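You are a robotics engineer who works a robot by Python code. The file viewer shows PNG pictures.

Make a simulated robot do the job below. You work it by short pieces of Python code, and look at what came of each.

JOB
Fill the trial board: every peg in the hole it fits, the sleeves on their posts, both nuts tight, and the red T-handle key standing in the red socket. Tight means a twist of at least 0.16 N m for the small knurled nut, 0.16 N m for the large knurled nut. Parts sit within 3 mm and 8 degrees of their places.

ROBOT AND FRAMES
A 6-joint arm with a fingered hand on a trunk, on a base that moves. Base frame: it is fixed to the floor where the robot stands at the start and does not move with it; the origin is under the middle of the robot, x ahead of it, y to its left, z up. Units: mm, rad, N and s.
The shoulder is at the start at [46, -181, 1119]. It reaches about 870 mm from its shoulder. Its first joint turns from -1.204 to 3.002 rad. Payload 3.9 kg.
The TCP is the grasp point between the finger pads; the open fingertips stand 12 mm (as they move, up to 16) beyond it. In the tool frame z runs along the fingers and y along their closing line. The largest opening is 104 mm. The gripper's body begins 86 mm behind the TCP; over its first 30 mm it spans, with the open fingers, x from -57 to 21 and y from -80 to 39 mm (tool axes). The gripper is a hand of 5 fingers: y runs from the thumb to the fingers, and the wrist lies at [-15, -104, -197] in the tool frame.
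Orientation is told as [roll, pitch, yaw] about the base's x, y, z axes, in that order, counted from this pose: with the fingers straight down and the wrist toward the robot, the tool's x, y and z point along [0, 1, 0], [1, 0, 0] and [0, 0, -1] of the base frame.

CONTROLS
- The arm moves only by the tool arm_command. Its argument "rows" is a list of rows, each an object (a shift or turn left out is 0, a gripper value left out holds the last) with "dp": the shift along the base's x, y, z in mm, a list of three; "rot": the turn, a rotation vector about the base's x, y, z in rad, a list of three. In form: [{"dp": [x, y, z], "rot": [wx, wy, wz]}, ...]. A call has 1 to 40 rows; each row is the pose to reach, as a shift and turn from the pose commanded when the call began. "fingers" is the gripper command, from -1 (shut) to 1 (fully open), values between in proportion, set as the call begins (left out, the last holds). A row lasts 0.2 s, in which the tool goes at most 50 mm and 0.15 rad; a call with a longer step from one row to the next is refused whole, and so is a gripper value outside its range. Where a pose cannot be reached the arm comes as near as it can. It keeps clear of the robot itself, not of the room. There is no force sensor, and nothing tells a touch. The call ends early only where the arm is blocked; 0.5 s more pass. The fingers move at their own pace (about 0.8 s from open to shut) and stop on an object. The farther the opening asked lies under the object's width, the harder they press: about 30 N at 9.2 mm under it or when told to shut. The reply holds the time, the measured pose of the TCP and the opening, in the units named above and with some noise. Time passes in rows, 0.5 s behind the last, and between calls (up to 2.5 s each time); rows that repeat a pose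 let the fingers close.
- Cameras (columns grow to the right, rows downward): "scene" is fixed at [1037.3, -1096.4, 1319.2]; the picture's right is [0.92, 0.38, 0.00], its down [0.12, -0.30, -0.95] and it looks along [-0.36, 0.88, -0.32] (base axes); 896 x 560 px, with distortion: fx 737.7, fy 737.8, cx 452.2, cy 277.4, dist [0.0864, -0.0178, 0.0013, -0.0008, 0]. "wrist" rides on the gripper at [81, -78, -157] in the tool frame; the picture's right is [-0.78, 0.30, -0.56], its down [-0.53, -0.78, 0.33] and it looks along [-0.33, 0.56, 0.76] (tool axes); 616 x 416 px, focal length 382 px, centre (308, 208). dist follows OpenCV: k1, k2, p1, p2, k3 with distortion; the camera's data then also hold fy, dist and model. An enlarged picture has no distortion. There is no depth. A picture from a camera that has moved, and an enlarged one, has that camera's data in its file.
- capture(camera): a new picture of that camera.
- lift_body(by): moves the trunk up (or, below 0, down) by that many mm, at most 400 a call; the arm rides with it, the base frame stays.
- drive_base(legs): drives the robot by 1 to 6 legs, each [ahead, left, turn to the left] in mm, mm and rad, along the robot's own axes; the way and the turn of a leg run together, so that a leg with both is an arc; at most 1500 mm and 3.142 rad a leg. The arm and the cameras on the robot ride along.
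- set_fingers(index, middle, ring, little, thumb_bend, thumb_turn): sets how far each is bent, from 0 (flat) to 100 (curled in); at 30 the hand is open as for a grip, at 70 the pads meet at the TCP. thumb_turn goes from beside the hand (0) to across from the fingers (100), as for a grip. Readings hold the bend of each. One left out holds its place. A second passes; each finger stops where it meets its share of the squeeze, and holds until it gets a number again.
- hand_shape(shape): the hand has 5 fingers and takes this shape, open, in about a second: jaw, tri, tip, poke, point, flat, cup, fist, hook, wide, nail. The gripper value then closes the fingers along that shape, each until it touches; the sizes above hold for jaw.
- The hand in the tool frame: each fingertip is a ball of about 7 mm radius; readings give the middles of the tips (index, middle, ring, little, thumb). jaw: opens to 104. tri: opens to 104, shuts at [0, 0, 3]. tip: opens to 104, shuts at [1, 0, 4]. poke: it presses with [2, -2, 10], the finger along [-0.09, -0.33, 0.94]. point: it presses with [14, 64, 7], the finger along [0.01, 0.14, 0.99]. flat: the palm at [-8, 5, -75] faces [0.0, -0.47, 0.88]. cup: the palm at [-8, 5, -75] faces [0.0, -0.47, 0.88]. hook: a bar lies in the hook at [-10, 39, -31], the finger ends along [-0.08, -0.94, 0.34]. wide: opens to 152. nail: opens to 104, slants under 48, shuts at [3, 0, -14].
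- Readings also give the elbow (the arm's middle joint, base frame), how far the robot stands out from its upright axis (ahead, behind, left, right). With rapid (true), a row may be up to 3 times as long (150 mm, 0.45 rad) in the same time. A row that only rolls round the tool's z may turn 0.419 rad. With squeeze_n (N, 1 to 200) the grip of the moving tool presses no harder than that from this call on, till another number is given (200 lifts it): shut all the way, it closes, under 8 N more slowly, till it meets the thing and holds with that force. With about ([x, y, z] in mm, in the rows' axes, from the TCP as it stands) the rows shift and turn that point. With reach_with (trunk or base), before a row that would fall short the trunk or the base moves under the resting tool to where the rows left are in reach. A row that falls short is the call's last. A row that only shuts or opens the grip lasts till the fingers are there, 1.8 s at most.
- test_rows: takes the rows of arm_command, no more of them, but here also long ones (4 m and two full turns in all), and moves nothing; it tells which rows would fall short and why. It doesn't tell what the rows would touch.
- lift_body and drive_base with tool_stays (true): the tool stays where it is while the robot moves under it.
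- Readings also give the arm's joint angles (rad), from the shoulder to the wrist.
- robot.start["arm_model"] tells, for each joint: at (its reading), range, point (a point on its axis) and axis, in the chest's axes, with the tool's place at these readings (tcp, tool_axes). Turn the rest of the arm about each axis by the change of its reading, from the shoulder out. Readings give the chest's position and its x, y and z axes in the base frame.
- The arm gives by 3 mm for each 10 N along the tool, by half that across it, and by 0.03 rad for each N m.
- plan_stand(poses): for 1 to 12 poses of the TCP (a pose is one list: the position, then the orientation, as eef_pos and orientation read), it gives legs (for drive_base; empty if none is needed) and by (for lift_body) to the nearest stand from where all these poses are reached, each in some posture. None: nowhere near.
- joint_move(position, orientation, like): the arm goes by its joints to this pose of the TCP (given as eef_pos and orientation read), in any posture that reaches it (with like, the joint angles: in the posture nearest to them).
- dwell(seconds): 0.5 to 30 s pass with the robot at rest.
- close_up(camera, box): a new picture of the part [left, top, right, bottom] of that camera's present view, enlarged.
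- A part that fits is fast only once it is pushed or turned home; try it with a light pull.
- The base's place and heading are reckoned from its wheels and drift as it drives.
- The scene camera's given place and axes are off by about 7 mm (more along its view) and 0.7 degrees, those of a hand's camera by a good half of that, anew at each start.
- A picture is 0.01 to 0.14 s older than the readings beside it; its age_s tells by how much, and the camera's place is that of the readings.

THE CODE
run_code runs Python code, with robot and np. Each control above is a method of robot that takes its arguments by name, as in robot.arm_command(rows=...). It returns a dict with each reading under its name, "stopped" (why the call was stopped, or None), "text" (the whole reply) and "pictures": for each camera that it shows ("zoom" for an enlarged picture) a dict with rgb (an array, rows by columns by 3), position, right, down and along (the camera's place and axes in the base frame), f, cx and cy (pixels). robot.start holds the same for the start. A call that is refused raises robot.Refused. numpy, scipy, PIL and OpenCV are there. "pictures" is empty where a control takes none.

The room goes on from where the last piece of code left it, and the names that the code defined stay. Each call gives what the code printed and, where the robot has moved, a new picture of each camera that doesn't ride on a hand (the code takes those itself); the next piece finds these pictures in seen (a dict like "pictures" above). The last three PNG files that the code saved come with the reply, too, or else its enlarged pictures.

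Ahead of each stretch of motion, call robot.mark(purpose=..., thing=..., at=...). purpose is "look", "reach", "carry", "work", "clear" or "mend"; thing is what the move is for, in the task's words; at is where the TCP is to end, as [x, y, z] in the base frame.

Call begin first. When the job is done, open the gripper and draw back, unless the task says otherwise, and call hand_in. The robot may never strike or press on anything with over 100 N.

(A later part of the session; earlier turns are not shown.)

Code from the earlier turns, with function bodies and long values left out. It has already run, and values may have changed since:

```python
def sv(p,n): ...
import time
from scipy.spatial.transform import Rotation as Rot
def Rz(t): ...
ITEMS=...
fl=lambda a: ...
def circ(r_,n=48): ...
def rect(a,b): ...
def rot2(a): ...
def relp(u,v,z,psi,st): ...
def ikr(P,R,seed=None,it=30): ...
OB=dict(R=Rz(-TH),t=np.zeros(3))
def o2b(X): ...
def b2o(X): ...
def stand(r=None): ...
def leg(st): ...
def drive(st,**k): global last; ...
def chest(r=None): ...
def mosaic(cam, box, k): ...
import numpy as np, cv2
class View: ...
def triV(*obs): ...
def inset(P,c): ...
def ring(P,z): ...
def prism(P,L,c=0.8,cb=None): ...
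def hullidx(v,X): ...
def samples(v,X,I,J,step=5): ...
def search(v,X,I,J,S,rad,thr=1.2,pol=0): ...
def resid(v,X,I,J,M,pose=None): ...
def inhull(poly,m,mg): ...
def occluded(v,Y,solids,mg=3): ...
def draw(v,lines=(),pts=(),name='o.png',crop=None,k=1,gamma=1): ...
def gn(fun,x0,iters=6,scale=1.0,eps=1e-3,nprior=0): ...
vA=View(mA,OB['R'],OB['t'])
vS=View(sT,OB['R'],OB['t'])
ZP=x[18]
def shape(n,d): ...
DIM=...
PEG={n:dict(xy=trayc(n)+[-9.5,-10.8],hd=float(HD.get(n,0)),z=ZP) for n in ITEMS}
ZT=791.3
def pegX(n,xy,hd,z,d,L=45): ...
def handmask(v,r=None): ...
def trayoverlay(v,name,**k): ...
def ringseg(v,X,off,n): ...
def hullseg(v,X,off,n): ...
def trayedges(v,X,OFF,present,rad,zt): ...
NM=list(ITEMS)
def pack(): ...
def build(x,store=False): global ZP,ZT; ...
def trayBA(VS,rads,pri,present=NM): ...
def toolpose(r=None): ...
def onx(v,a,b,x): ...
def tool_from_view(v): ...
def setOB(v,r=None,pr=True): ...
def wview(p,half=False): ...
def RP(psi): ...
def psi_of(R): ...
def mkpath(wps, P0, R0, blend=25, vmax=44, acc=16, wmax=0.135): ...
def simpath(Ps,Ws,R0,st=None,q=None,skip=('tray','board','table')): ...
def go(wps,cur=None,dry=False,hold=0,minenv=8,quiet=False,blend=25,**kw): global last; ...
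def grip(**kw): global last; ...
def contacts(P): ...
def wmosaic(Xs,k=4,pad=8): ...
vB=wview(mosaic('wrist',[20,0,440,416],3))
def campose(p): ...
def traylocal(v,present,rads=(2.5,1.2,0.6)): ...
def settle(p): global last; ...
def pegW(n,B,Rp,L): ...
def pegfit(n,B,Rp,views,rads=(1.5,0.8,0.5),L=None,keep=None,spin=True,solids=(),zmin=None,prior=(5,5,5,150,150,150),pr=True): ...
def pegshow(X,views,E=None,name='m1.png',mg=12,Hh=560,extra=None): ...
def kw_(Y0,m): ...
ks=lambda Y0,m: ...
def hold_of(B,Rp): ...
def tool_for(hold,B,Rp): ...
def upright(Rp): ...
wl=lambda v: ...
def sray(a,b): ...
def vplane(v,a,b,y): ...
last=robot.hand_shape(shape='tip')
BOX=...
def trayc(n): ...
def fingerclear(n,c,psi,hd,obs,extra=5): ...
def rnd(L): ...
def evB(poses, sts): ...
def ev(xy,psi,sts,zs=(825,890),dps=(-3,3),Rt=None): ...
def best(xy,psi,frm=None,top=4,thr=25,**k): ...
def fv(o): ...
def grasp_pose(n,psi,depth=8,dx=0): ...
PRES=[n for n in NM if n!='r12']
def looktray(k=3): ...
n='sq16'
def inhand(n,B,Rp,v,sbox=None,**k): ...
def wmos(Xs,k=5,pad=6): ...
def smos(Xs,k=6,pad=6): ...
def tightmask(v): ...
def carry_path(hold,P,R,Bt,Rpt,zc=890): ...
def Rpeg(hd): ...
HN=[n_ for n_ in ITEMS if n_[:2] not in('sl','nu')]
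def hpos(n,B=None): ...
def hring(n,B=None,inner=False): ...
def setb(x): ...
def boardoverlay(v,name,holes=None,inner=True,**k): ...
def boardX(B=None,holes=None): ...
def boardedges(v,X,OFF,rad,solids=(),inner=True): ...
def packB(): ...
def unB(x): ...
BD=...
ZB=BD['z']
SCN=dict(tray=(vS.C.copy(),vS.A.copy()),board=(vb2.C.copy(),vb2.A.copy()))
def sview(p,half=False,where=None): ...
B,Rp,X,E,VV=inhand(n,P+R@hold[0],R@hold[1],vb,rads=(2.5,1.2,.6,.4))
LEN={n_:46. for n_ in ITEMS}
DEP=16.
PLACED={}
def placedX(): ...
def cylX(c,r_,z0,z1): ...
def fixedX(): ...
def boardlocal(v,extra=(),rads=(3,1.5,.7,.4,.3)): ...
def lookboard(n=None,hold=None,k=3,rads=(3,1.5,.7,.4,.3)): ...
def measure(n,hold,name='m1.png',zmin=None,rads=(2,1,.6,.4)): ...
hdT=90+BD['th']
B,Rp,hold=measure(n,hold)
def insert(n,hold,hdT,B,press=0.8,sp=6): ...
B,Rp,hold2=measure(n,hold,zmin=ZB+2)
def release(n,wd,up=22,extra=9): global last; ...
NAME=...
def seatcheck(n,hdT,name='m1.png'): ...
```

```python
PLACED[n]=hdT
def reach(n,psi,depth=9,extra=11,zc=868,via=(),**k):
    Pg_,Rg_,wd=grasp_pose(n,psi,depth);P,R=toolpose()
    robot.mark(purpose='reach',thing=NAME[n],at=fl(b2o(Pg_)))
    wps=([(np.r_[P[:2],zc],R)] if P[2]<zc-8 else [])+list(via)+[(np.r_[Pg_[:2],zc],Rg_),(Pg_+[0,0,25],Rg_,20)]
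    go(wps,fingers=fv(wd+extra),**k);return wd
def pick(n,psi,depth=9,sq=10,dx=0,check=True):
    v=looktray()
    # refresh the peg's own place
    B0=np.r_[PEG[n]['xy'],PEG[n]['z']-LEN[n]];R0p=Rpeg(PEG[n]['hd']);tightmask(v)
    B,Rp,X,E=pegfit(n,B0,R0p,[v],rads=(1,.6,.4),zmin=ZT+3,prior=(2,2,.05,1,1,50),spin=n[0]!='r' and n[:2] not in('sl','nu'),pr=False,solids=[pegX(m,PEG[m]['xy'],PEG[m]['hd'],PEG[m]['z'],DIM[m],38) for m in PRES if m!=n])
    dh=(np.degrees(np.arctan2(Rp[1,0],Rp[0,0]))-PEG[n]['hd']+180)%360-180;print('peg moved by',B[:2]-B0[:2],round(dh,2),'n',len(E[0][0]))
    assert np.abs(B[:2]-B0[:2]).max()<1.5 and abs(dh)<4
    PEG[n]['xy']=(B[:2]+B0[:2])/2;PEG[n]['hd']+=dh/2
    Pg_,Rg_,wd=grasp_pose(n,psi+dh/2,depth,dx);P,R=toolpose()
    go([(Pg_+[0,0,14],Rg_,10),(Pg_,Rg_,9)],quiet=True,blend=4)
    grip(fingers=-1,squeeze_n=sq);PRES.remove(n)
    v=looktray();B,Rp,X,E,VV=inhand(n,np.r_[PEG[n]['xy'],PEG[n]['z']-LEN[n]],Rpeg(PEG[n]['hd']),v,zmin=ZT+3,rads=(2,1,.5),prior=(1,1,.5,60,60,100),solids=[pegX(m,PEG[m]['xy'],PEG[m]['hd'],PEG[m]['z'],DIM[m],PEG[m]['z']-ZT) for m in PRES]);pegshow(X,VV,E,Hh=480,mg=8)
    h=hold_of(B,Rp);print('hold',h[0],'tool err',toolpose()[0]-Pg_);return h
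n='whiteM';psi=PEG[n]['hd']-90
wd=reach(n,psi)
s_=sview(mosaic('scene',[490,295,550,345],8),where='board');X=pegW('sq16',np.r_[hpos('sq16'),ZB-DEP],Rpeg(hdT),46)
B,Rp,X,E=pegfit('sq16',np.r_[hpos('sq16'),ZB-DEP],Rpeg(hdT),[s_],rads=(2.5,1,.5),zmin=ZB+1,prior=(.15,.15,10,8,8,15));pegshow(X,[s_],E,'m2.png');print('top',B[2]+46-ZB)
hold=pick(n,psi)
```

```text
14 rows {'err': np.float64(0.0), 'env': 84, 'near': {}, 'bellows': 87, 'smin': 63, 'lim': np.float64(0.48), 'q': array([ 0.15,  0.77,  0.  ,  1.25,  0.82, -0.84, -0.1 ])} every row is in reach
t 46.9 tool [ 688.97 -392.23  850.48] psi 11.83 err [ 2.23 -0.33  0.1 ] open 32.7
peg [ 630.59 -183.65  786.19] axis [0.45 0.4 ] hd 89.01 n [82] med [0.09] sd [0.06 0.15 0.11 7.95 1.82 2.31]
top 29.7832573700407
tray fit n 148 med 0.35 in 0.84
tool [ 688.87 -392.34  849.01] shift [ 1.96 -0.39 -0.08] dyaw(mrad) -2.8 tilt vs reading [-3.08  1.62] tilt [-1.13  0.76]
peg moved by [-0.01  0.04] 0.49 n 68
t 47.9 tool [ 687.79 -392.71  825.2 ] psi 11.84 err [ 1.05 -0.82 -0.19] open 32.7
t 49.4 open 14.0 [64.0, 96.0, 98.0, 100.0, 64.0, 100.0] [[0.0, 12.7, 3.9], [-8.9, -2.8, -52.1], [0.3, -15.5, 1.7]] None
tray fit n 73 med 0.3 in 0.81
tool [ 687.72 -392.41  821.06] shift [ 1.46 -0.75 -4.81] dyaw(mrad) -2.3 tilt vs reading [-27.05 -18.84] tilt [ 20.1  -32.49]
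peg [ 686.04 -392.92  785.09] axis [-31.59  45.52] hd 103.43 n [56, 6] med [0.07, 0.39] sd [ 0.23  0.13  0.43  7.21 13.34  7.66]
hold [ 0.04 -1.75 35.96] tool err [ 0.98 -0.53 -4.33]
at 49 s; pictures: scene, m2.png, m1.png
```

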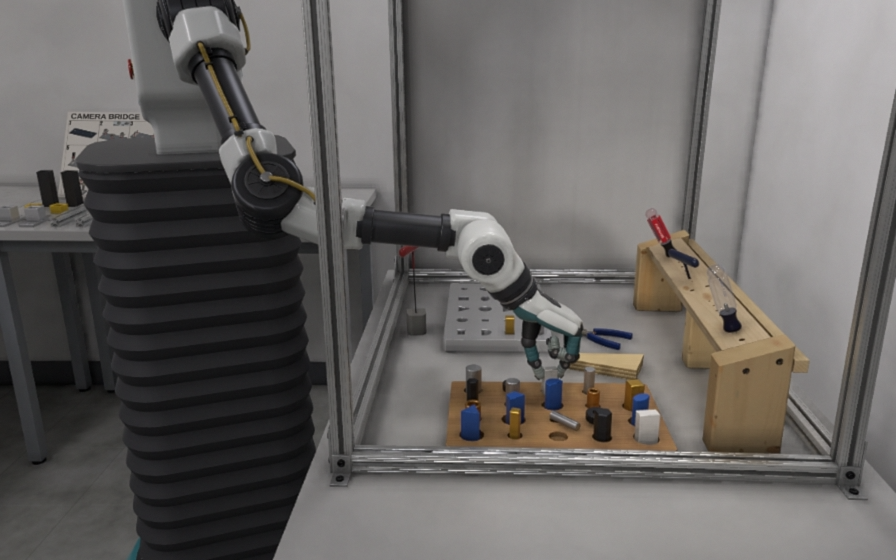

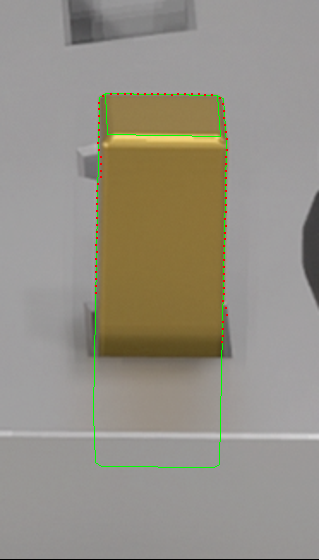

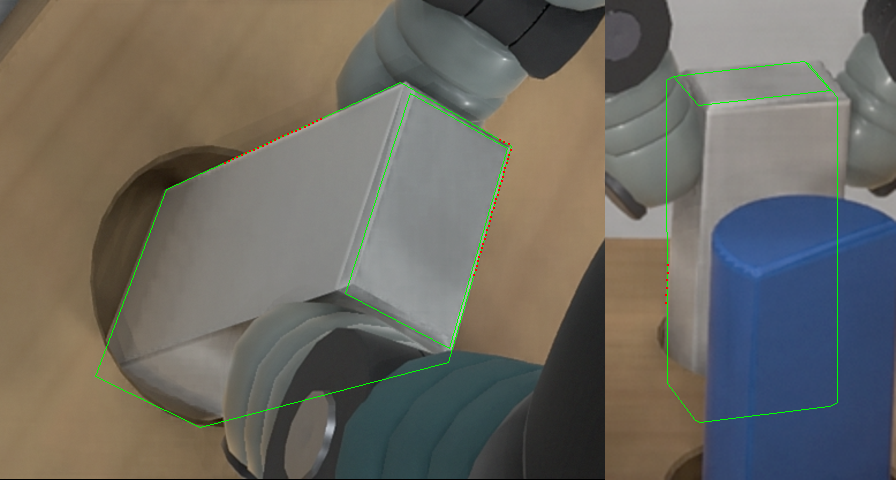

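```python
# tray outline from the first pictures
e1=[vA.onz(a,b,ZT) for a,b in ((74,80),(22,1000))];e2=[vA.onz(a,b,ZT) for a,b in ((120,32),(780,160))];e3=[vA.onz(a,b,ZT) for a,b in ((884,290),(1003,1150))];e4=[vS.onz(a,b,ZT) for a,b in ((66,175),(37,535))]
print(e1,e2,e3,e4)
TO=np.array([536.3,838.3,-549.3,-363.0,-0.28])
def trayout(T):
    c=np.array([(T[0]+T[1])/2,(T[2]+T[3])/2]);P=rect(T[1]-T[0],T[3]-T[2])@rot2(T[4]).T+c;return ring(P,ZT)
def outedges(v,X,rad,sol):
    o=[]
    for i in range(4):
        S=np.linspace(.04,.96,70);I=np.full(70,i);J=np.full(70,(i+1)%4);Y=X[I]+(X[J]-X[I])*S[:,None]
        ok=((Y-v.C)@v.A[2]>60)
        if not ok.any():continue
        Y=Y[ok];ok=~occluded(v,Y,sol,4) if len(sol) else np.ones(len(Y),bool)
        d=(X[(i+1)%4]-X[i]);d/=np.linalg.norm(d);Xs=np.vstack([Y-d,Y+d]);I=np.arange(len(Y));J=I+len(Y)
        M,ok2,w_=search(v,Xs,I,J,np.full(len(Y),.5),rad*np.median(v.ppm(Y)));ok&=ok2
        o.append((np.full(ok.sum(),i),S[:0],Y[ok],np.tile(d,(ok.sum(),1)),M[ok],w_[ok]))
    return [np.concatenate(a) for a in zip(*o)]
def traysol(pres): return [pegX(m,PEG[m]['xy'],PEG[m]['hd'],PEG[m]['z'],DIM[m],PEG[m]['z']-ZT) for m in pres]
for rad in (2,1,.5):
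    X=trayout(TO);off=[[] for _ in range(4)]
    for v_ in (vA,vB,vS):
        k,_,Y,d,M,w_=outedges(v_,X,rad,traysol(NM))
        for i,y,dd,m in zip(k,Y,d,M):
            Z=v_.onz(*m,ZT);off[i].append((y@dd,(Z-y)@np.array([dd[1],-dd[0],0]),v_ is vS))
    o_=[np.array([a for a in o if not a[2] or i==2]) for i,o in enumerate(off)];md=[np.median(a[:,1]) for a in o_];sl=np.polyfit(o_[1][:,0],o_[1][:,1],1)[0]
    TO+=np.array([-md[2],md[0],-md[3],md[1],-np.degrees(sl)]);print(TO,[len(a) for a in o_],[np.median(np.abs(a[:,1]-m)).round(2) for a,m in zip(o_,md)])
def posefit(v,X,I,J,M,w_,rad,ps=(4,4,4,4,4,4)):
    def fun(d):
        C,A=v.pose(d);return np.r_[resid(v,X,I,J,M,(C,A))*w_/1.0,np.r_[C-v.C0,Rot.from_matrix(A.T@v.A0).as_rotvec()*1000]/np.array(ps)*2]
    x,sd=gn(fun,np.zeros(6),4,max(1.,rad*1.5),nprior=6);v.C,v.A=v.pose(x);return sd
def traylocal(v,present,rads=(2.5,1.2,0.6),extra=(),ps=(4,4,4,4,4,4)):
    X0,OFF=build(pack());sol=traysol(present)+list(extra)
    for rad in rads:
        I,J,M,w_=trayedges(v,X0,OFF,present,rad,ZT)
        if len(extra):
            ok=~occluded(v,(X0[I]+X0[J])/2,extra,4);I,J,M,w_=I[ok],J[ok],M[ok],w_[ok]
        k,_,Y,d,M2,w2_=outedges(v,trayout(TO),rad,sol);X=np.r_[X0,Y-d,Y+d];a=len(X0)+np.arange(len(Y))
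        I=np.r_[I,a];J=np.r_[J,a+len(Y)];M=np.r_[M,M2];w_=np.r_[w_,w2_*.6]
        sd=posefit(v,X,I,J,M,w_,rad,ps)
    r_=resid(v,X,I,J,M);v.E=M;print('tray fit n',len(r_),'med',np.median(np.abs(r_)).round(2),'in',(np.abs(r_)<1).mean().round(2))
def looktray(k=3,extra=(),rads=(3,1.5,.8,.5),**kw):
    v=wview(settle(mosaic('wrist',[0,0,616,416],k)));traylocal(v,PRES,rads,extra,**kw);setOB(v);return v
# undo the bad update: back to a level frame through the reading
OB['t']=OB['t']-np.array([1.46,-0.75,-4.81]);Pn=o2b(last['eef_pos']);OB['R']=Rz(0.0023)@OB['R'];OB['t']=Pn-OB['R']@np.array(last['eef_pos'])
Xn=pegW(n,np.r_[PEG[n]['xy'],ZP-46],Rpeg(PEG[n]['hd']),46)
v=looktray(extra=[Xn]);draw(v,pts=[(v.E,'red')],name='m2.png',k=.7)
B,Rp,X,E,VV=inhand(n,np.r_[PEG[n]['xy'],ZP-46],Rpeg(PEG[n]['hd']),v,zmin=ZT+3,rads=(2,1,.5),prior=(1,1,.5,60,60,100),solids=traysol(PRES));pegshow(X,VV,E,Hh=480,mg=8);hold=hold_of(B,Rp);print(hold[0])
```

```text
[array([ 823.3 , -362.55,  793.46]), array([ 653.33, -360.71,  793.46])] [array([ 836.12, -370.37,  793.46]), array([ 834.38, -524.07,  793.46])] [array([ 800.89, -551.25,  793.46]), array([ 595.14, -550.09,  793.46])] [array([ 537.  , -369.99,  793.46]), array([ 536.63, -544.14,  793.46])]
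[ 536.65  835.69 -550.65 -361.87   -0.32] [38, 80, 70, 17] [np.float64(0.13), np.float64(0.03), np.float64(0.03), np.float64(0.04)]
[ 536.64  835.77 -550.68 -361.82   -0.33] [96, 79, 70, 18] [np.float64(0.06), np.float64(0.02), np.float64(0.02), np.float64(0.07)]
[ 536.64  835.76 -550.68 -361.82   -0.31] [96, 80, 70, 18] [np.float64(0.05), np.float64(0.02), np.float64(0.02), np.float64(0.08)]
Traceback (most recent call last):
  File "code75", line 47, in <module>
    v=looktray(extra=[Xn]);draw(v,pts=[(v.E,'red')],name='m2.png',k=.7)
  File "code75", line 43, in looktray
    v=wview(settle(mosaic('wrist',[0,0,616,416],k)));traylocal(v,PRES,rads,extra,**kw);setOB(v);return v
                   ~~~~~~^^^^^^^^^^^^^^^^^^^^^^^^^
  File "code43", line 13, in mosaic
    T.append(zoom(cam,[x,y,x+tw,y+th]))
             ~~~~^^^^^^^^^^^^^^^^^^^^^
  File "code6", line 4, in zoom
    r=robot.close_up(camera=cam,box=[float(b) for b in box]); p=r['pictures']['zoom']
Refused: 616.3333333333334 is not a number from 0 to 616
at 49 s; pictures: 305_zoom.png, 306_zoom.png, 307_zoom.png
```

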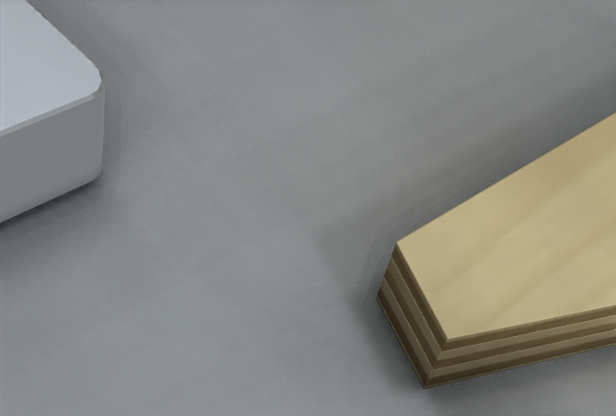

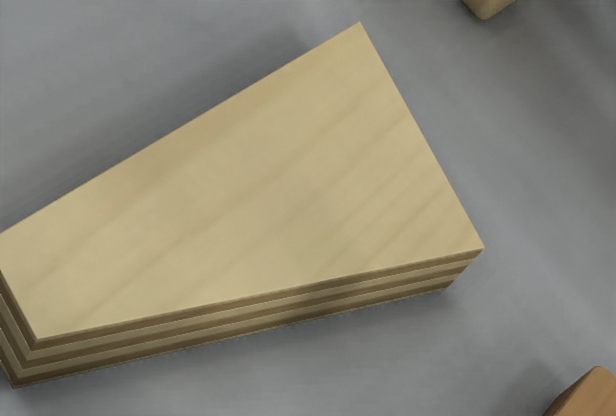

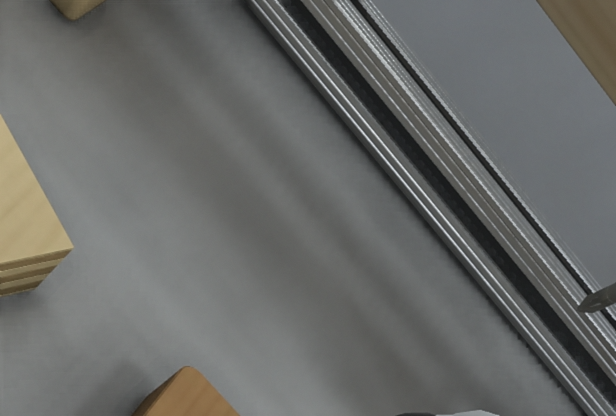

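```python
def zoom(cam,box,name=None):
    W,Hh=(616,416) if cam=='wrist' else (896,560)
    box=[max(box[0],0),max(box[1],0),min(box[2],W),min(box[3],Hh)]
    r=robot.close_up(camera=cam,box=[float(b) for b in box]); p=r['pictures']['zoom']
    if name: sv(p,name)
    return p
def looktray(k=3,extra=(),rads=(3,1.5,.8,.5),**kw):
    v=wview(settle(mosaic('wrist',[0,0,590,400],k)));traylocal(v,PRES,rads,extra,**kw);setOB(v);return v
v=looktray(extra=[Xn]);draw(v,pts=[(v.E,'red')],name='m2.png',k=.7)
B,Rp,X,E,VV=inhand(n,np.r_[PEG[n]['xy'],ZP-46],Rpeg(PEG[n]['hd']),v,zmin=ZT+3,rads=(2,1,.5),prior=(1,1,.5,60,60,100),solids=traysol(PRES));pegshow(X,VV,E,Hh=480,mg=8);hold=hold_of(B,Rp);print(hold[0])
```

```text
tray fit n 125 med 0.68 in 0.76
tool [ 686.59 -392.29  824.47] shift [ 0.33 -0.63 -1.39] dyaw(mrad) 3.4 tilt vs reading [-0.47 -3.01] tilt [ 4.3  -5.91]
peg [ 685.23 -392.22  785.39] axis [19.39 -3.3 ] hd 102.8 n [57, 10] med [0.04, 0.06] sd [ 0.21  0.13  0.3   5.68 11.37  6.77]
[ 0.56 -1.32 39.08]
at 49 s; pictures: m2.png, m1.png
```

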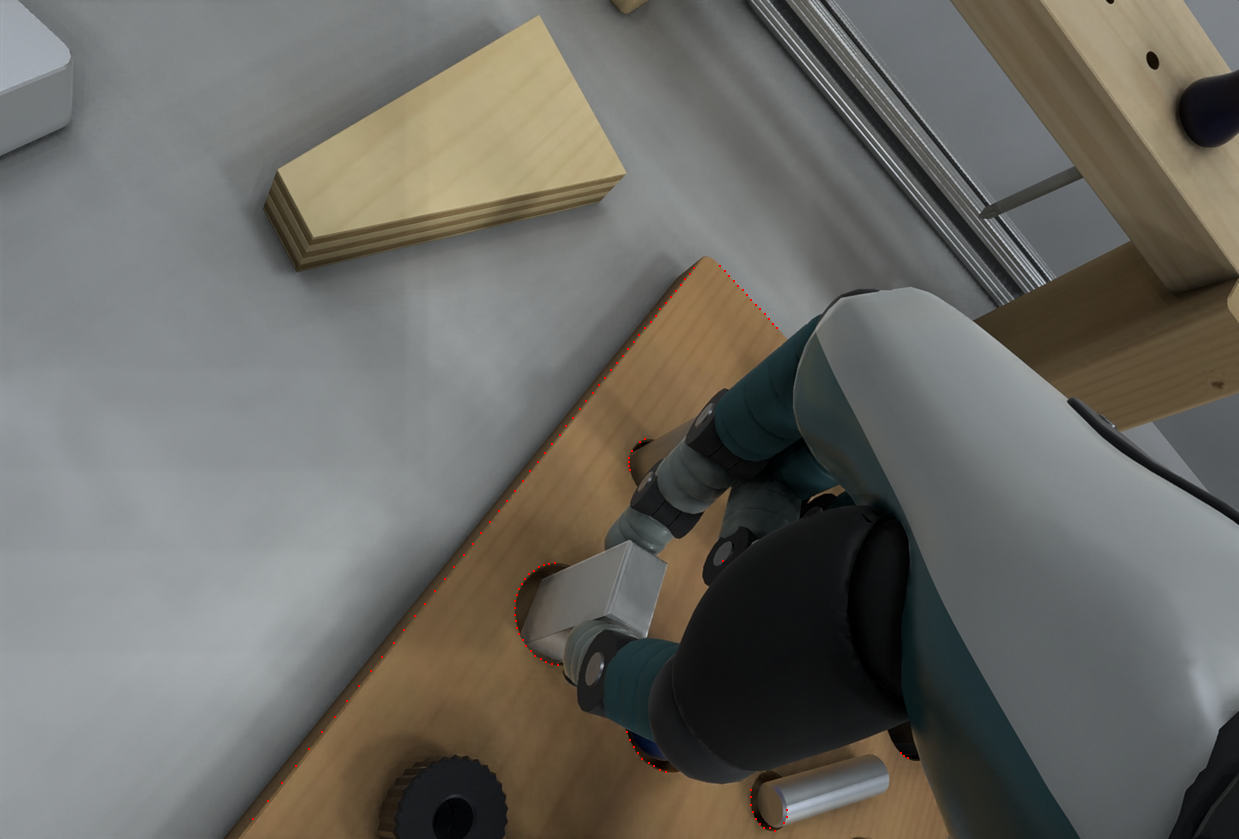

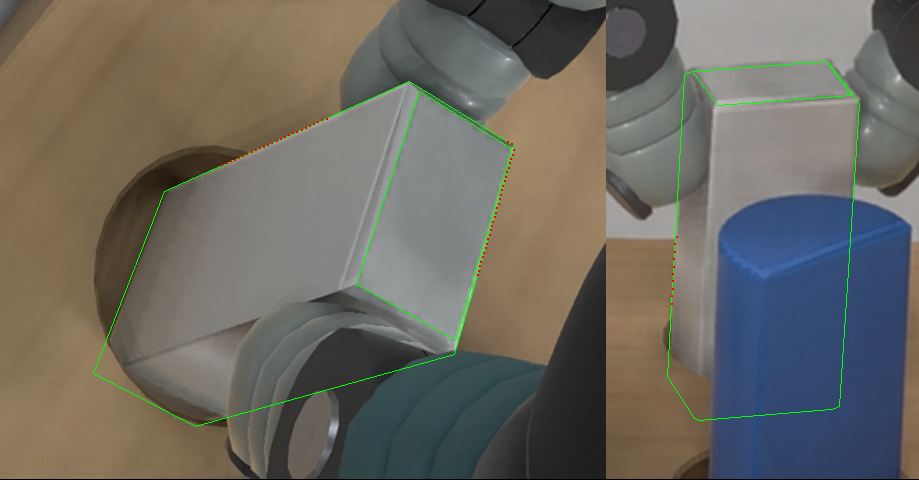

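```python
def carry(n,hold,hdT,zc=888,hover=7,via=(),**k):
    P,R=toolpose();Tt=tool_for(hold,np.r_[hpos(n),ZB+hover],Rpeg(hdT))
    wps=([(P+[0,0,10],R,14),(np.r_[P[:2],zc],R)] if P[2]<zc-8 else [])+list(via)+[(np.r_[Tt[0][:2],zc],Tt[1]),Tt+(14,)]
    robot.mark(purpose='carry',thing=NAME[n],at=fl(b2o(Tt[0]-[0,0,hover+DEP])))
    return go(wps,hold=1,**k)
BOX['key']=([438,-182,780],[480,-92,955])
hdT=180+BD['th']
carry(n,hold,hdT)
B,Rp,hold=measure(n,hold,rads=(2.5,1.2,.6,.4))
```

```text
17 rows {'err': np.float64(0.0), 'env': 37, 'near': {'key': (37, 11)}, 'bellows': 103, 'smin': 62, 'lim': np.float64(0.58), 'q': array([ 0.04,  0.61,  0.  ,  1.7 ,  1.21, -1.41, -1.13])} every row is in reach
t 53.7 tool [ 545.2  -182.12  848.81] psi 89.15 err [0.67 0.56 0.3 ] open 13.6
board fit n 485 med 0.29 in 0.88 sd [0.16 0.07 0.15]
tool [ 541.14 -182.32  852.35] shift [-2.51  1.51  4.14] dyaw(mrad) -3.1 tilt vs reading [-5.04 -1.93] tilt [11.53 11.76]
peg [ 541.85 -182.74  812.23] axis [-7.25  2.55] hd 179.13 n [139, 34] med [0.25, 0.37] sd [0.03 0.03 0.07 1.19 0.65 1.79]
off hole [-2.61  0.54] height 9.82 hold [-0.35 -1.09 40.12] slip [-0.91  0.23  1.04]
at 54 s; pictures: scene, m1.png
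```

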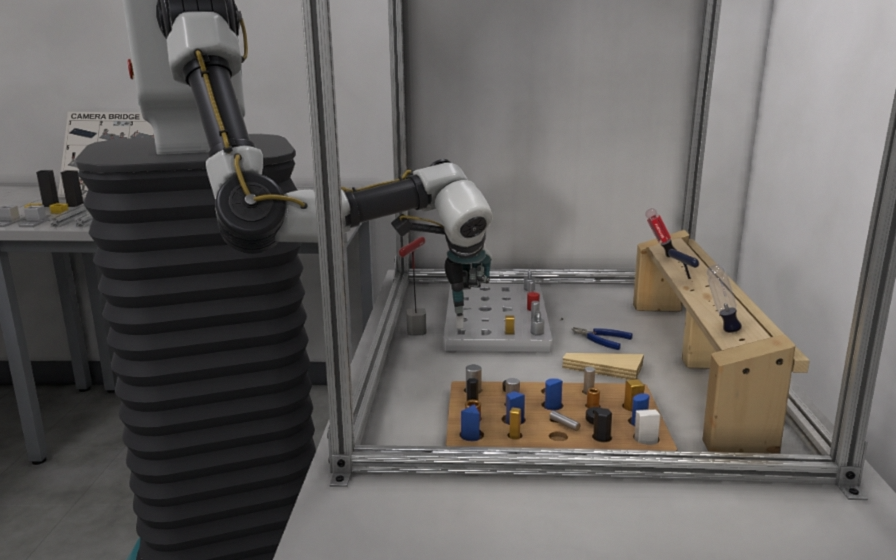

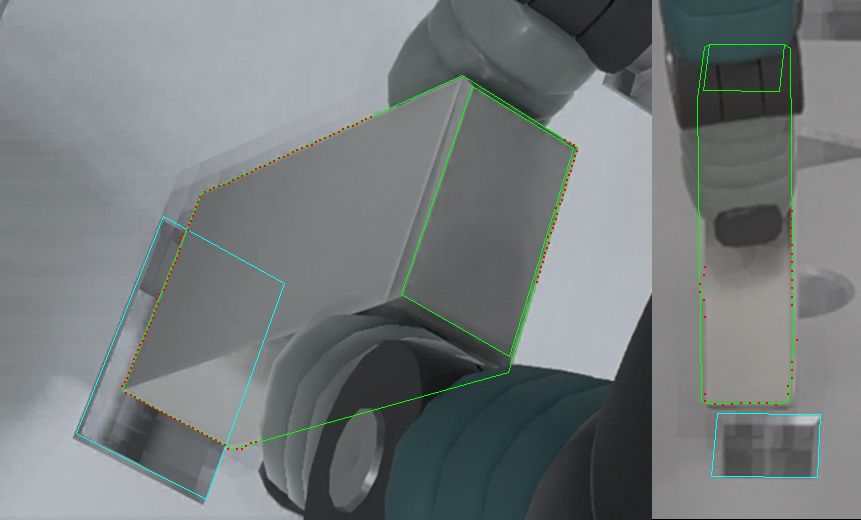

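```python
def boardlocal0(v,extra=(),rads=(3,1.5,.7,.4,.3),ps=(5,5,5,5,5,5),pr=True):
    sol=placedX()+fixedX()+list(extra);X,OFF=boardX(holes=HN)
    for rad in rads:
        I,J,M,w_=boardedges(v,X,{k:a for k,a in OFF.items() if not(k[1] and (rad>.5 or k[0] in PLACED))},rad,sol)
        Xa=X
        for i_,Xp in enumerate(placedX()):
            if ((Xp-v.C)@v.A[2]).min()<60: continue
            a,b_=hullseg(v,Xp,0,len(Xp));a,b_,S=samples(v,Xp,a,b_,6)
            if not len(a): continue
            Y=Xp[a]+(Xp[b_]-Xp[a])*S[:,None];ok=(Y[:,2]>ZB+3)&~occluded(v,Y,[s_ for k,s_ in enumerate(sol) if k!=i_],4)
            M2,ok2,w2_=search(v,Xp,a,b_,S,max(rad,.8)*v.ppm(Y.mean(0)));ok&=ok2
            I=np.r_[I,a[ok]+len(Xa)];J=np.r_[J,b_[ok]+len(Xa)];M=np.r_[M,M2[ok]];w_=np.r_[w_,w2_[ok]*(1 if rad>1 else .25)];Xa=np.r_[Xa,Xp]
        sd=posefit(v,Xa,I,J,M,w_,rad,ps)
    r_=resid(v,Xa,I,J,M);v.E=M;v.sc=(w_*np.exp(-(r_/.5)**2)).sum()
    if pr: print('board fit n',len(r_),'med',np.median(np.abs(r_)).round(2),'in',(np.abs(r_)<1).mean().round(2),'score',round(v.sc))
v=wview(settle(mosaic('wrist',[0,0,590,400],3)));P,R=toolpose();Xp=pegW(n,P+R@hold[0],R@hold[1],46);ex=[Xp.mean(0)+(Xp-Xp.mean(0))*1.25]
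Cs,As=v.C.copy(),v.A.copy()
for d in ([0,0,0],[0,0,-2],[1,0,-1],[-1,0,1],[0,1,0],[0,-1,0]):
    v.C,v.A=Cs+d,As.copy();boardlocal0(v,ex,(1,.7,.4,.3));print(d,v.C-Cs,Rot.from_matrix(v.A.T@As).as_rotvec()*1000,tool_from_view(v)[0])
v.C,v.A=Cs.copy(),As.copy();boardlocal0(v,ex,(.7,.4,.3))
boardoverlay(v,'m1.png',crop=(400,0,1500,1000),k=1.2,gamma=.8)
```

```text
board fit n 502 med 0.15 in 0.96 score 371
[0, 0, 0] [ 0.44  1.06 -1.4 ] [-2.36 -2.68  1.82] [ 541.86 -181.48  850.99]
board fit n 486 med 0.28 in 0.9 score 281
[0, 0, -2] [-0.31  0.77  0.18] [-4.79 -1.67 -0.21] [ 541.1  -182.33  852.3 ]
board fit n 502 med 0.15 in 0.96 score 371
[1, 0, -1] [ 0.44  1.06 -1.4 ] [-2.36 -2.68  1.82] [ 541.86 -181.48  850.99]
board fit n 332 med 0.63 in 0.69 score 111
[-1, 0, 1] [-0.09  0.31  0.95] [-1.2   1.56  1.13] [ 540.71 -182.11  853.09]
board fit n 332 med 0.64 in 0.69 score 111
[0, 1, 0] [-0.08  0.34  1.06] [-1.42  1.74  1.03] [ 540.69 -182.11  853.16]
board fit n 488 med 0.29 in 0.9 score 281
[0, -1, 0] [-0.32  0.76  0.21] [-4.84 -1.64 -0.24] [ 541.09 -182.35  852.33]
board fit n 502 med 0.15 in 0.96 score 371
at 54 s; pictures: m1.png
```

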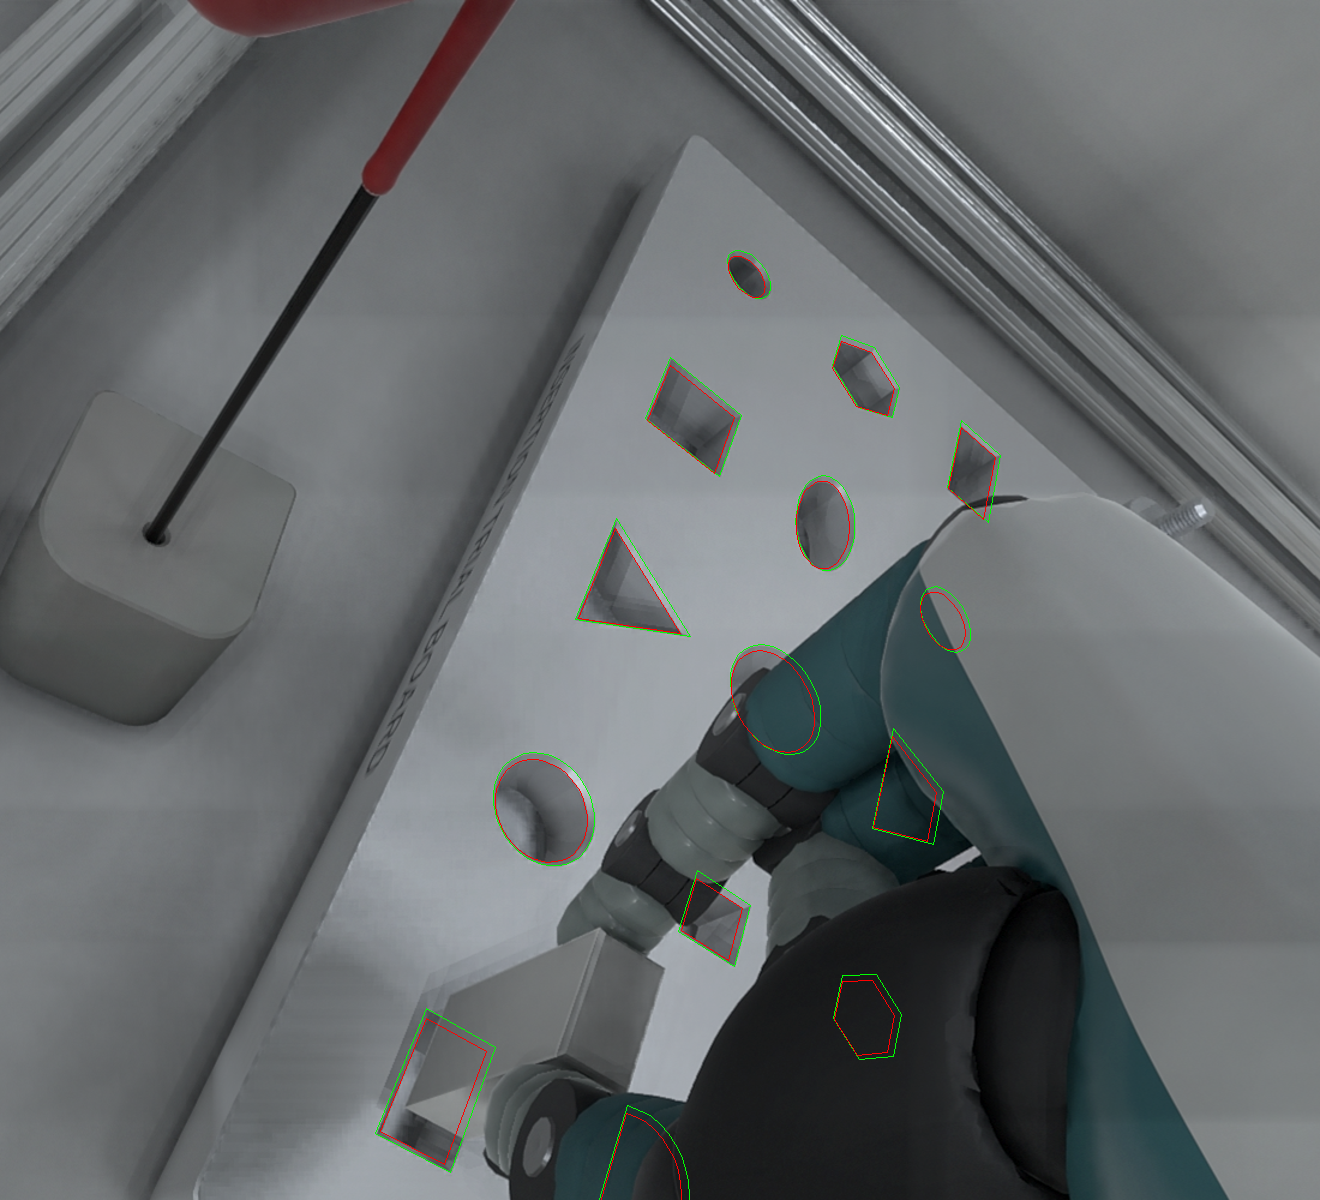

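```python
def gridstarts(v,X,I,J,S,ext=(4,4,4),step=(.5,.5,1.),top=5):
    if not hasattr(v,'gx'):
        g=v.im.mean(2);v.gx=cv2.Sobel(g,cv2.CV_32F,1,0,ksize=3)/8;v.gy=cv2.Sobel(g,cv2.CV_32F,0,1,ksize=3)/8
    Y=X[I]+(X[J]-X[I])*S[:,None];t=v.pr(X[J])-v.pr(X[I]);t/=np.linalg.norm(t,axis=1)[:,None];m=v.pr(Y)
    ok=(m[:,0]>30)&(m[:,0]<v.w-30)&(m[:,1]>30)&(m[:,1]<v.h-30)&((Y-v.C)@v.A[2]>50)
    ok[ok]&=~v.mask[m[ok,1].astype(int),m[ok,0].astype(int)];Y,t=Y[ok],t[ok]
    D=np.stack(np.meshgrid(*[np.arange(-e,e+1e-6,s_) for e,s_ in zip(ext,step)],indexing='ij'),-1).reshape(-1,3);Yc=(Y-v.C)@v.A.T;sc_=[]
    for ch in np.array_split(D,max(1,len(D)//400)):
        Z=Yc[None]-ch[:,None];x=np.clip(np.round(v.cx+v.f*Z[...,0]/Z[...,2]),0,v.w-1).astype(int);y=np.clip(np.round(v.cy+v.f*Z[...,1]/Z[...,2]),0,v.h-1).astype(int)
        gx,gy=v.gx[y,x],v.gy[y,x];sc_.append(np.clip(np.abs(gx*t[:,1]-gy*t[:,0])-np.abs(gx*t[:,0]+gy*t[:,1]),0,4).sum(1))
    sc_=np.concatenate(sc_);out=[]
    for i in np.argsort(-sc_):
        if all(np.linalg.norm((D[i]-o)*[1,1,.4])>1 for o in out): out.append(D[i])
        if len(out)>=top: break
    return [o@v.A for o in out]
def boardlocal(v,extra=(),wide=False):
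    X,OFF=boardX(holes=HN);sol=placedX()+fixedX()+list(extra);Is=[];Js=[];Ss=[]
    for (n_,inn),(off,cnt) in OFF.items():
        if inn: continue
        I,J,S=samples(v,X,*ringseg(v,X,off,cnt),6);Is.append(I);Js.append(J);Ss.append(S)
    I,J,S=[np.concatenate(a) for a in (Is,Js,Ss)];ok=~occluded(v,X[I]+(X[J]-X[I])*S[:,None],sol,4);I,J,S=I[ok],J[ok],S[ok]
    for i_,Xp in enumerate(placedX()):
        if ((Xp-v.C)@v.A[2]).min()<60: continue
        a,b_,S2=samples(v,Xp,*hullseg(v,Xp,0,len(Xp)),10)
        if not len(a): continue
        Y=Xp[a]+(Xp[b_]-Xp[a])*S2[:,None];ok=(Y[:,2]>ZB+3)&~occluded(v,Y,[s_ for k,s_ in enumerate(sol) if k!=i_],4)
        I=np.r_[I,a[ok]+len(X)];J=np.r_[J,b_[ok]+len(X)];S=np.r_[S,S2[ok]];X=np.r_[X,Xp]
    C0,A0=v.C.copy(),v.A.copy();res_=[];ps=(12,12,5,4,4,12) if wide else (5,5,5,4,4,5)
    for yaw in ((-.012,-.006,0,.006,.012) if wide else (0,)):
        Pt_=toolpose()[0];v.C,v.A=Pt_+Rz(yaw)@(C0-Pt_),A0@Rz(yaw).T;C1,A1=v.C.copy(),v.A.copy()
        for d in gridstarts(v,X,I,J,S,(12,12,10) if wide else (6,6,6),(.6,.6,2) if wide else (.5,.5,1.5),2 if wide else 4):
            v.C,v.A=C1+d,A1.copy();boardlocal0(v,extra,(1,.6,.4),ps,False);res_.append((v.sc,v.C.copy(),v.A.copy()))
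    res_.sort(key=lambda a:-a[0]);_,Cb,Ab=res_[0]
    for d in ([.6,0,0],[-.6,0,0],[0,.6,0],[0,-.6,0],[0,0,1.5],[0,0,-1.5]):
        v.C,v.A=Cb+np.array(d)@Ab,Ab.copy();boardlocal0(v,extra,(.7,.4),ps,False);res_.append((v.sc,v.C.copy(),v.A.copy()))
    res_.sort(key=lambda a:-a[0]);v.C,v.A=res_[0][1:];boardlocal0(v,extra,(.4,.3),ps);print('scores',[round(a[0]) for a in res_])
def lookboard(n=None,hold=None,k=3,wide=False):
    v=wview(settle(mosaic('wrist',[0,0,590,400],k)));ex=[]
    if hold is not None:
        P,R=toolpose();Xp=pegW(n,P+R@hold[0],R@hold[1],LEN[n]);ex=[Xp.mean(0)+(Xp-Xp.mean(0))*1.25]
    boardlocal(v,ex,wide);setOB(v);return v
def measure(n,hold,name='m1.png',zmin=None,rads=(2,1,.6,.4),wide=False):
    global VL
    v=lookboard(n,hold,wide=wide);P,R=toolpose();VL=v
    B,Rp,X,E,VV=inhand(n,P+R@hold[0],R@hold[1],v,rads=rads,solids=placedX()+(fixedX() if n in HN else []),zmin=zmin)
    hx=lambda v_:[(v_.pr(np.r_[hring(n),hring(n)[:1]]),'cyan')] if n in HN else []
    pegshow(X,VV,E,name,extra=hx,Hh=520,mg=6);h=hold_of(B,Rp)
    print('off hole',B[:2]-hpos(n),'height',round(B[2]-ZB,2),'hold',h[0],'slip',h[0]-hold[0]);return B,Rp,h
t0=time.time();B,Rp,hold=measure(n,hold);print(time.time()-t0)
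```

```text
board fit n 501 med 0.15 in 0.96 score 371
scores [371, 371, 371, 371, 370, 370, 370, 346, 281, 111]
tool [ 541.87 -181.48  850.98] shift [ 0.74  0.84 -1.37] dyaw(mrad) 1.9 tilt vs reading [-2.29 -2.5 ] tilt [12.07 14.53]
peg [ 542.52 -181.85  811.03] axis [-8.47 -1.26] hd 179.14 n [139, 48] med [0.19, 0.1] sd [0.02 0.02 0.06 1.19 0.62 1.66]
off hole [-1.94  1.43] height 8.63 hold [-0.28 -1.04 39.94] slip [ 0.06  0.05 -0.18]
14.739615678787231
at 54 s; pictures: m1.png
```

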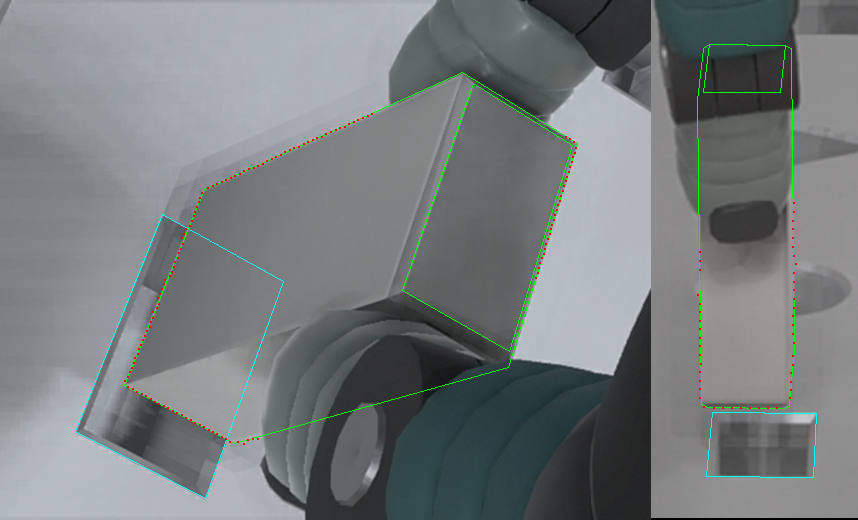

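```python
def insert(n,hold,hdT,B,press=0.6,sp=7):
    Rp=Rpeg(hdT);h=B[2]-ZB
    T0=tool_for(hold,np.r_[hpos(n),ZB+min(h,3.5)],Rp);T1=tool_for(hold,np.r_[hpos(n),ZB-2],Rp);T2=tool_for(hold,np.r_[hpos(n),ZB-DEP-press],Rp)
    robot.mark(purpose='work',thing=NAME[n],at=fl(b2o(T2[0])))
    return go([T0+(4,),T1+(3.5,),T2+(sp,)],blend=1,quiet=True)
def inserted(n,hold,hdT,name='m2.png'):
    # where the peg's top stands, with its foot assumed on the hole's axis
    v=lookboard(n,hold);P,R=toolpose();B0=P+R@hold[0];X=pegW(n,B0,Rpeg(hdT),46)
    vw=wmos(X,5);vw.C,vw.A=v.C.copy(),v.A.copy();tightmask(vw)
    B,Rp,X,E=pegfit(n,np.r_[hpos(n),B0[2]],Rpeg(hdT),[vw],rads=(2,1,.5),zmin=ZB+1,prior=(.1,.1,10,5,5,15),solids=placedX(),spin=n[0]!='r',pr=False)
    vs=smos(X,6);pegshow(X,[vw,vs],None,name,Hh=400,mg=8,extra=lambda v_:[(v_.pr(np.r_[hring(n),hring(n)[:1]]),'cyan')])
    print('tool says foot at',B0[:2]-hpos(n),round(B0[2]-ZB,2),'; picture says foot depth',round(B[2]-ZB,2),'n',len(E[0][0]));return B0[2]-ZB,B[2]-ZB
insert(n,hold,hdT,B);inserted(n,hold,hdT)
```

```text
t 55.3 tool [ 547.21 -182.51  827.18] psi 89.6 err [3.07 0.35 1.42] open 13.6
board fit n 474 med 0.17 in 0.95 score 335
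scores [335, 334, 334, 333, 320, 311, 311, 281, 245, 75]
tool [ 545.2  -182.65  826.09] shift [ 0.09 -0.34 -1.7 ] dyaw(mrad) -1.4 tilt vs reading [-0.02 -0.53] tilt [ 2.27 16.08]
tool says foot at [1.09 0.23] -16.27 ; picture says foot depth -15.23 n 50
at 55 s; pictures: scene, m2.png
```

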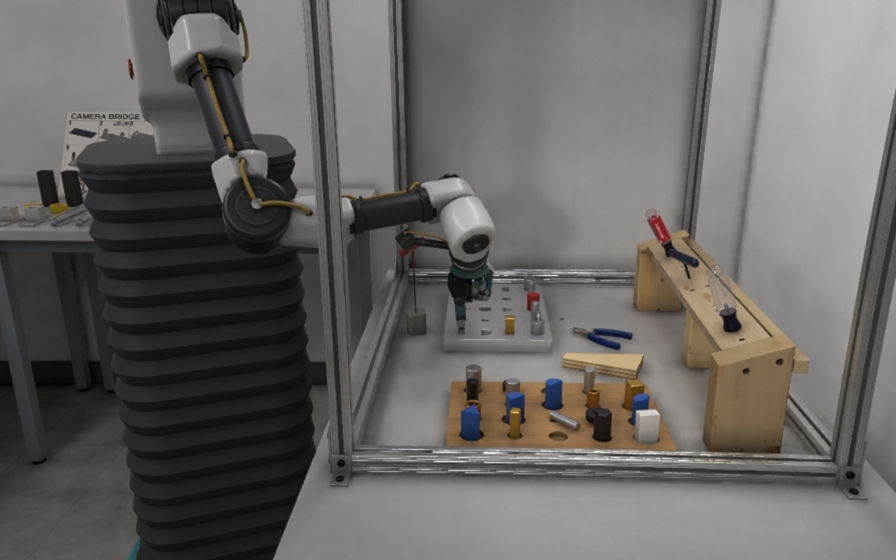

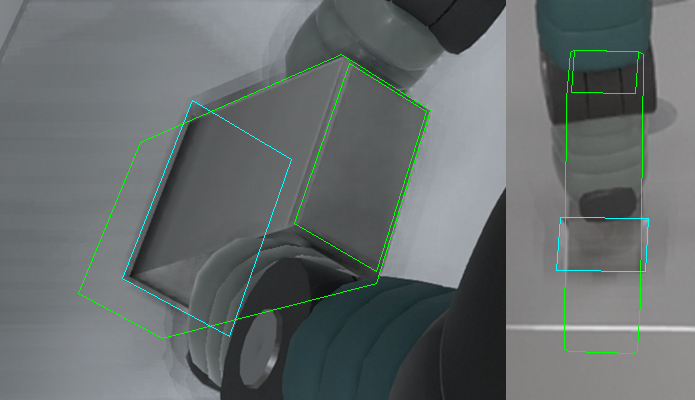

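```python
def seated(n,hdT):
    X=pegW(n,np.r_[hpos(n),ZB-DEP],Rpeg(hdT),46);s_=smos(X,7);s_.C,s_.A=[a.copy() for a in SCN['board']];best_=None
    for dz in (0,1.5,3.5):
        B,Rp,X,E=pegfit(n,np.r_[hpos(n),ZB-DEP+dz],Rpeg(hdT),[s_],rads=(1.2,.7,.5),zmin=ZB+1,prior=(.15,.15,10,8,8,15),spin=n[0]!='r',pr=False,solids=[pegW(m,np.r_[hpos(m),ZB-DEP],Rpeg(BD['th']),46) for m in PLACED if m!=n and m in HN])
        sc_=(E[0][3]*np.exp(-(resid(s_,X,*E[0][:3])/.6)**2)).sum()
        if best_ is None or sc_>best_[0]+.5: best_=(sc_,B,X,E)
    _,B,X,E=best_;pegshow(X,[s_],E,'m3.png',Hh=300,mg=8);print(n,'top above board',round(B[2]+46-ZB,2))
def pick(n,psi,depth=9,sq=10,dx=0,wide=False,tol=None):
    v=looktray(rads=(8,5,3,1.5,.8,.5),ps=(12,12,4,4,4,12)) if wide else looktray()
    B0=np.r_[PEG[n]['xy'],PEG[n]['z']-LEN[n]];R0p=Rpeg(PEG[n]['hd']);tightmask(v);rnd_=n[0]=='r' or n[:2] in('sl','nu')
    B,Rp,X,E=pegfit(n,B0,R0p,[v],rads=(1,.6,.4),zmin=ZT+3,prior=(2,2,.05,1,1,50),spin=not rnd_,pr=False,solids=traysol([m for m in PRES if m!=n]))
    dh=0 if rnd_ else (np.degrees(np.arctan2(Rp[1,0],Rp[0,0]))-PEG[n]['hd']+180)%360-180;print('peg moved by',B[:2]-B0[:2],round(dh,2),'n',len(E[0][0]))
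    pegshow(X,[v],E,'m2.png',Hh=400,mg=15)
    assert np.abs(B[:2]-B0[:2]).max()<1.2 and abs(dh)<4 and len(E[0][0])>20
    PEG[n]['xy']=B[:2].copy();PEG[n]['hd']+=dh/2
    Pg_,Rg_,wd=grasp_pose(n,psi+dh/2,depth,dx);P,R=toolpose()
    go([(Pg_+[0,0,min(15,P[2]-Pg_[2]-2)],Rg_,9),(Pg_,Rg_,8)],quiet=True,blend=4)
    tol=tol or (0.7 if rnd_ or n in('tri','oval','D') else 2)
    for it in range(2):
        X=pegW(n,np.r_[PEG[n]['xy'],PEG[n]['z']-LEN[n]],R0p,LEN[n]);vw=wmos(X,4,10);P,R=toolpose();tightmask(vw)
        B,Rp,X,E=pegfit(n,np.r_[PEG[n]['xy'],PEG[n]['z']-LEN[n]],R0p,[vw],rads=(2.5,1.2,.6,.4),zmin=ZT+3,prior=(3,3,.6,3,3,5),spin=False,pr=False,solids=traysol([m for m in PRES if m!=n]))
        v=looktray();P,R=toolpose();e=R.T@(Pg_-P);print('grasp error in tool axes',e)
        if abs(e[0])<tol and abs(e[1])<2.5 and abs(e[2])<2.5: break
        go([(Pg_,Rg_,3)],quiet=True)
    grip(fingers=-1,squeeze_n=sq);PRES.remove(n)
    h=hold_of(np.r_[PEG[n]['xy'],PEG[n]['z']-LEN[n]],Rpeg(PEG[n]['hd']))if False else (R.T@(np.r_[PEG[n]['xy'],PEG[n]['z']-LEN[n]]-P),R.T@Rpeg(PEG[n]['hd']))
    X=pegW(n,P+R@h[0],R@h[1],LEN[n]);vw=wmos(X,5);vw.C,vw.A=v.C.copy(),v.A.copy();pegshow(X,[vw,smos(X,6)],None,'m1.png',Hh=420,mg=10);print('hold',h[0]);return h
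release(n,20);PLACED[n]=hdT;prev=(n,hdT)
n='r16';psi=-12
print(ev(PEG[n]['xy'],psi,[stand()]),ev(hpos(n),90,[stand()]),ev(hpos(n),80,[stand()]))
wd=reach(n,psi,hold=1);seated(*prev)
hold=pick(n,psi,sq=9)
```

```text
t 56.6 open 28.0 [58.0, 95.0, 97.0, 97.0, 59.0, 100.0] [[0.2, 21.9, 3.8], [-8.5, -3.1, -50.7], [0.3, -23.1, 2.8]] None
[28.02] [22.53] [18.01]
18 rows {'err': np.float64(0.0), 'env': 41, 'near': {}, 'bellows': 98, 'smin': 64, 'lim': np.float64(0.57), 'q': array([ 0.44,  0.59,  0.  ,  0.94,  0.35, -0.84,  0.3 ])} every row is in reach
t 61.1 tool [ 742.66 -392.23  848.18] psi -11.9 err [-1.81 -0.12 -2.21] open 26.3
whiteM top above board 30.08
tray fit n 206 med 0.3 in 0.89
tool [ 743.56 -392.86  848.66] shift [ 1.21 -0.72 -0.01] dyaw(mrad) 0.4 tilt vs reading [-0.99  2.13] tilt [-8.23 -4.68]
peg moved by [-0.02 -0.11] 0 n 59
t 62.0 tool [ 743.72 -391.39  824.67] psi -11.93 err [-0.73  0.83 -0.72] open 26.3
tray fit n 168 med 0.39 in 0.83
tool [ 744.67 -391.01  825.54] shift [0.8  0.33 0.27] dyaw(mrad) -1.2 tilt vs reading [-1.32  1.28] tilt [-2.02 -1.77]
grasp error in tool axes [-1.24  0.04  0.16]
t 62.5 tool [ 745.82 -392.95  825.35] psi -12.0 err [ 1.37 -0.73 -0.04] open 26.3
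tray fit n 172 med 0.34 in 0.88
tool [ 744.57 -392.48  825.17] shift [-1.29 -0.81 -0.35] dyaw(mrad) 1.2 tilt vs reading [-1.93  1.81] tilt [-1.7  -2.58]
grasp error in tool axes [ 0.23 -0.17 -0.22]
t 64.0 open 8.4 [65.0, 96.0, 99.0, 100.0, 65.0, 100.0] [[1.3, 10.9, 4.9], [-8.2, -2.1, -52.3], [-0.3, -13.7, 3.4]] None
hold [ 0.55 -0.18 39.78]
at 64 s; pictures: scene, m3.png, m2.png, m1.png
```

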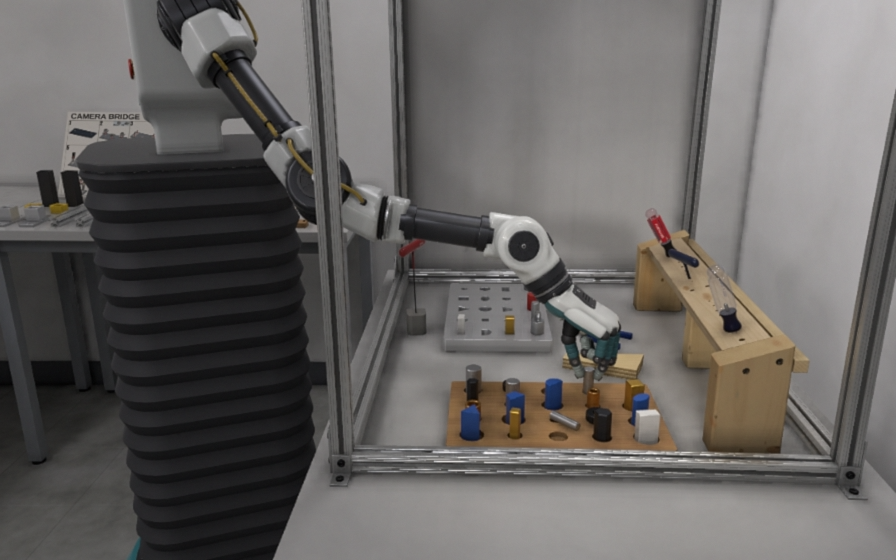

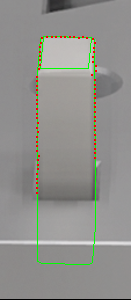

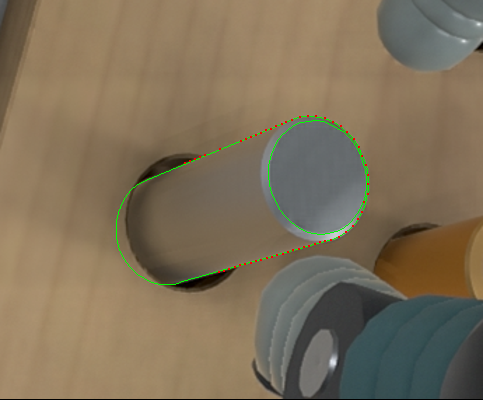

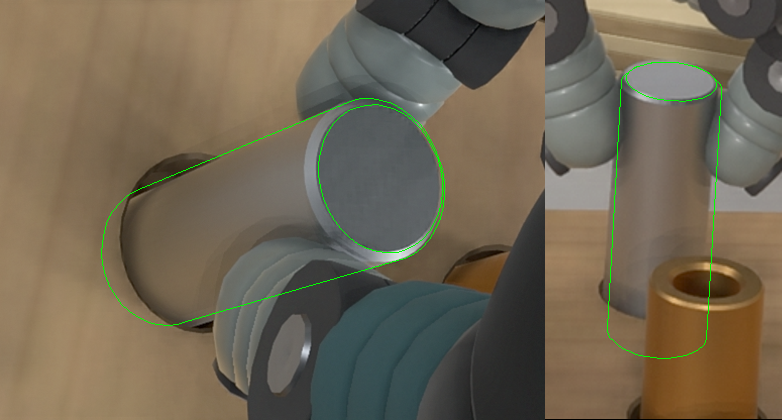

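```python
robot.mark(purpose='carry',thing=NAME[n],at=fl(b2o(np.r_[hpos(n),826])))
P,R=toolpose();go([(P+[0,0,22],R,12)],quiet=True,hold=2);print(last['fingertips'])
P,R=toolpose();Xn=pegW(n,P+R@hold[0],R@hold[1],46);v=looktray(extra=[Xn]);P,R=toolpose()
B,Rp,X,E,VV=inhand(n,P+R@hold[0],R@hold[1],v,rads=(2,1,.5),solids=traysol(PRES));pegshow(X,VV,E,Hh=480,mg=8);h=hold_of(B,Rp);print(h[0],h[0]+h[1][:,2]*37)
```

```text
t 65.0 tool [ 743.84 -393.6   847.7 ] psi -11.93 err [-0.21 -0.2  -0.45] open 8.1
[[1.3, 10.9, 4.9], [-7.5, -2.3, -58.4], [-25.4, -4.6, -65.2], [-36.7, -6.2, -70.1], [-0.3, -13.7, 3.4]]
tray fit n 167 med 0.26 in 0.85
tool [ 744.19 -392.84  847.44] shift [ 0.96  1.41 -0.5 ] dyaw(mrad) 0.2 tilt vs reading [-2.29  2.47] tilt [-1.33  5.33]
peg [ 742.35 -391.74  807.65] axis [33.27 -0.13] hd 5.24 n [103, 57] med [0.16, 0.19] sd [0.02 0.02 0.03 0.79 0.91 1.5 ]
[ 0.39 -2.01 39.8 ] [ 0.93 -0.82  2.82]
at 65 s; pictures: scene, m1.png
```

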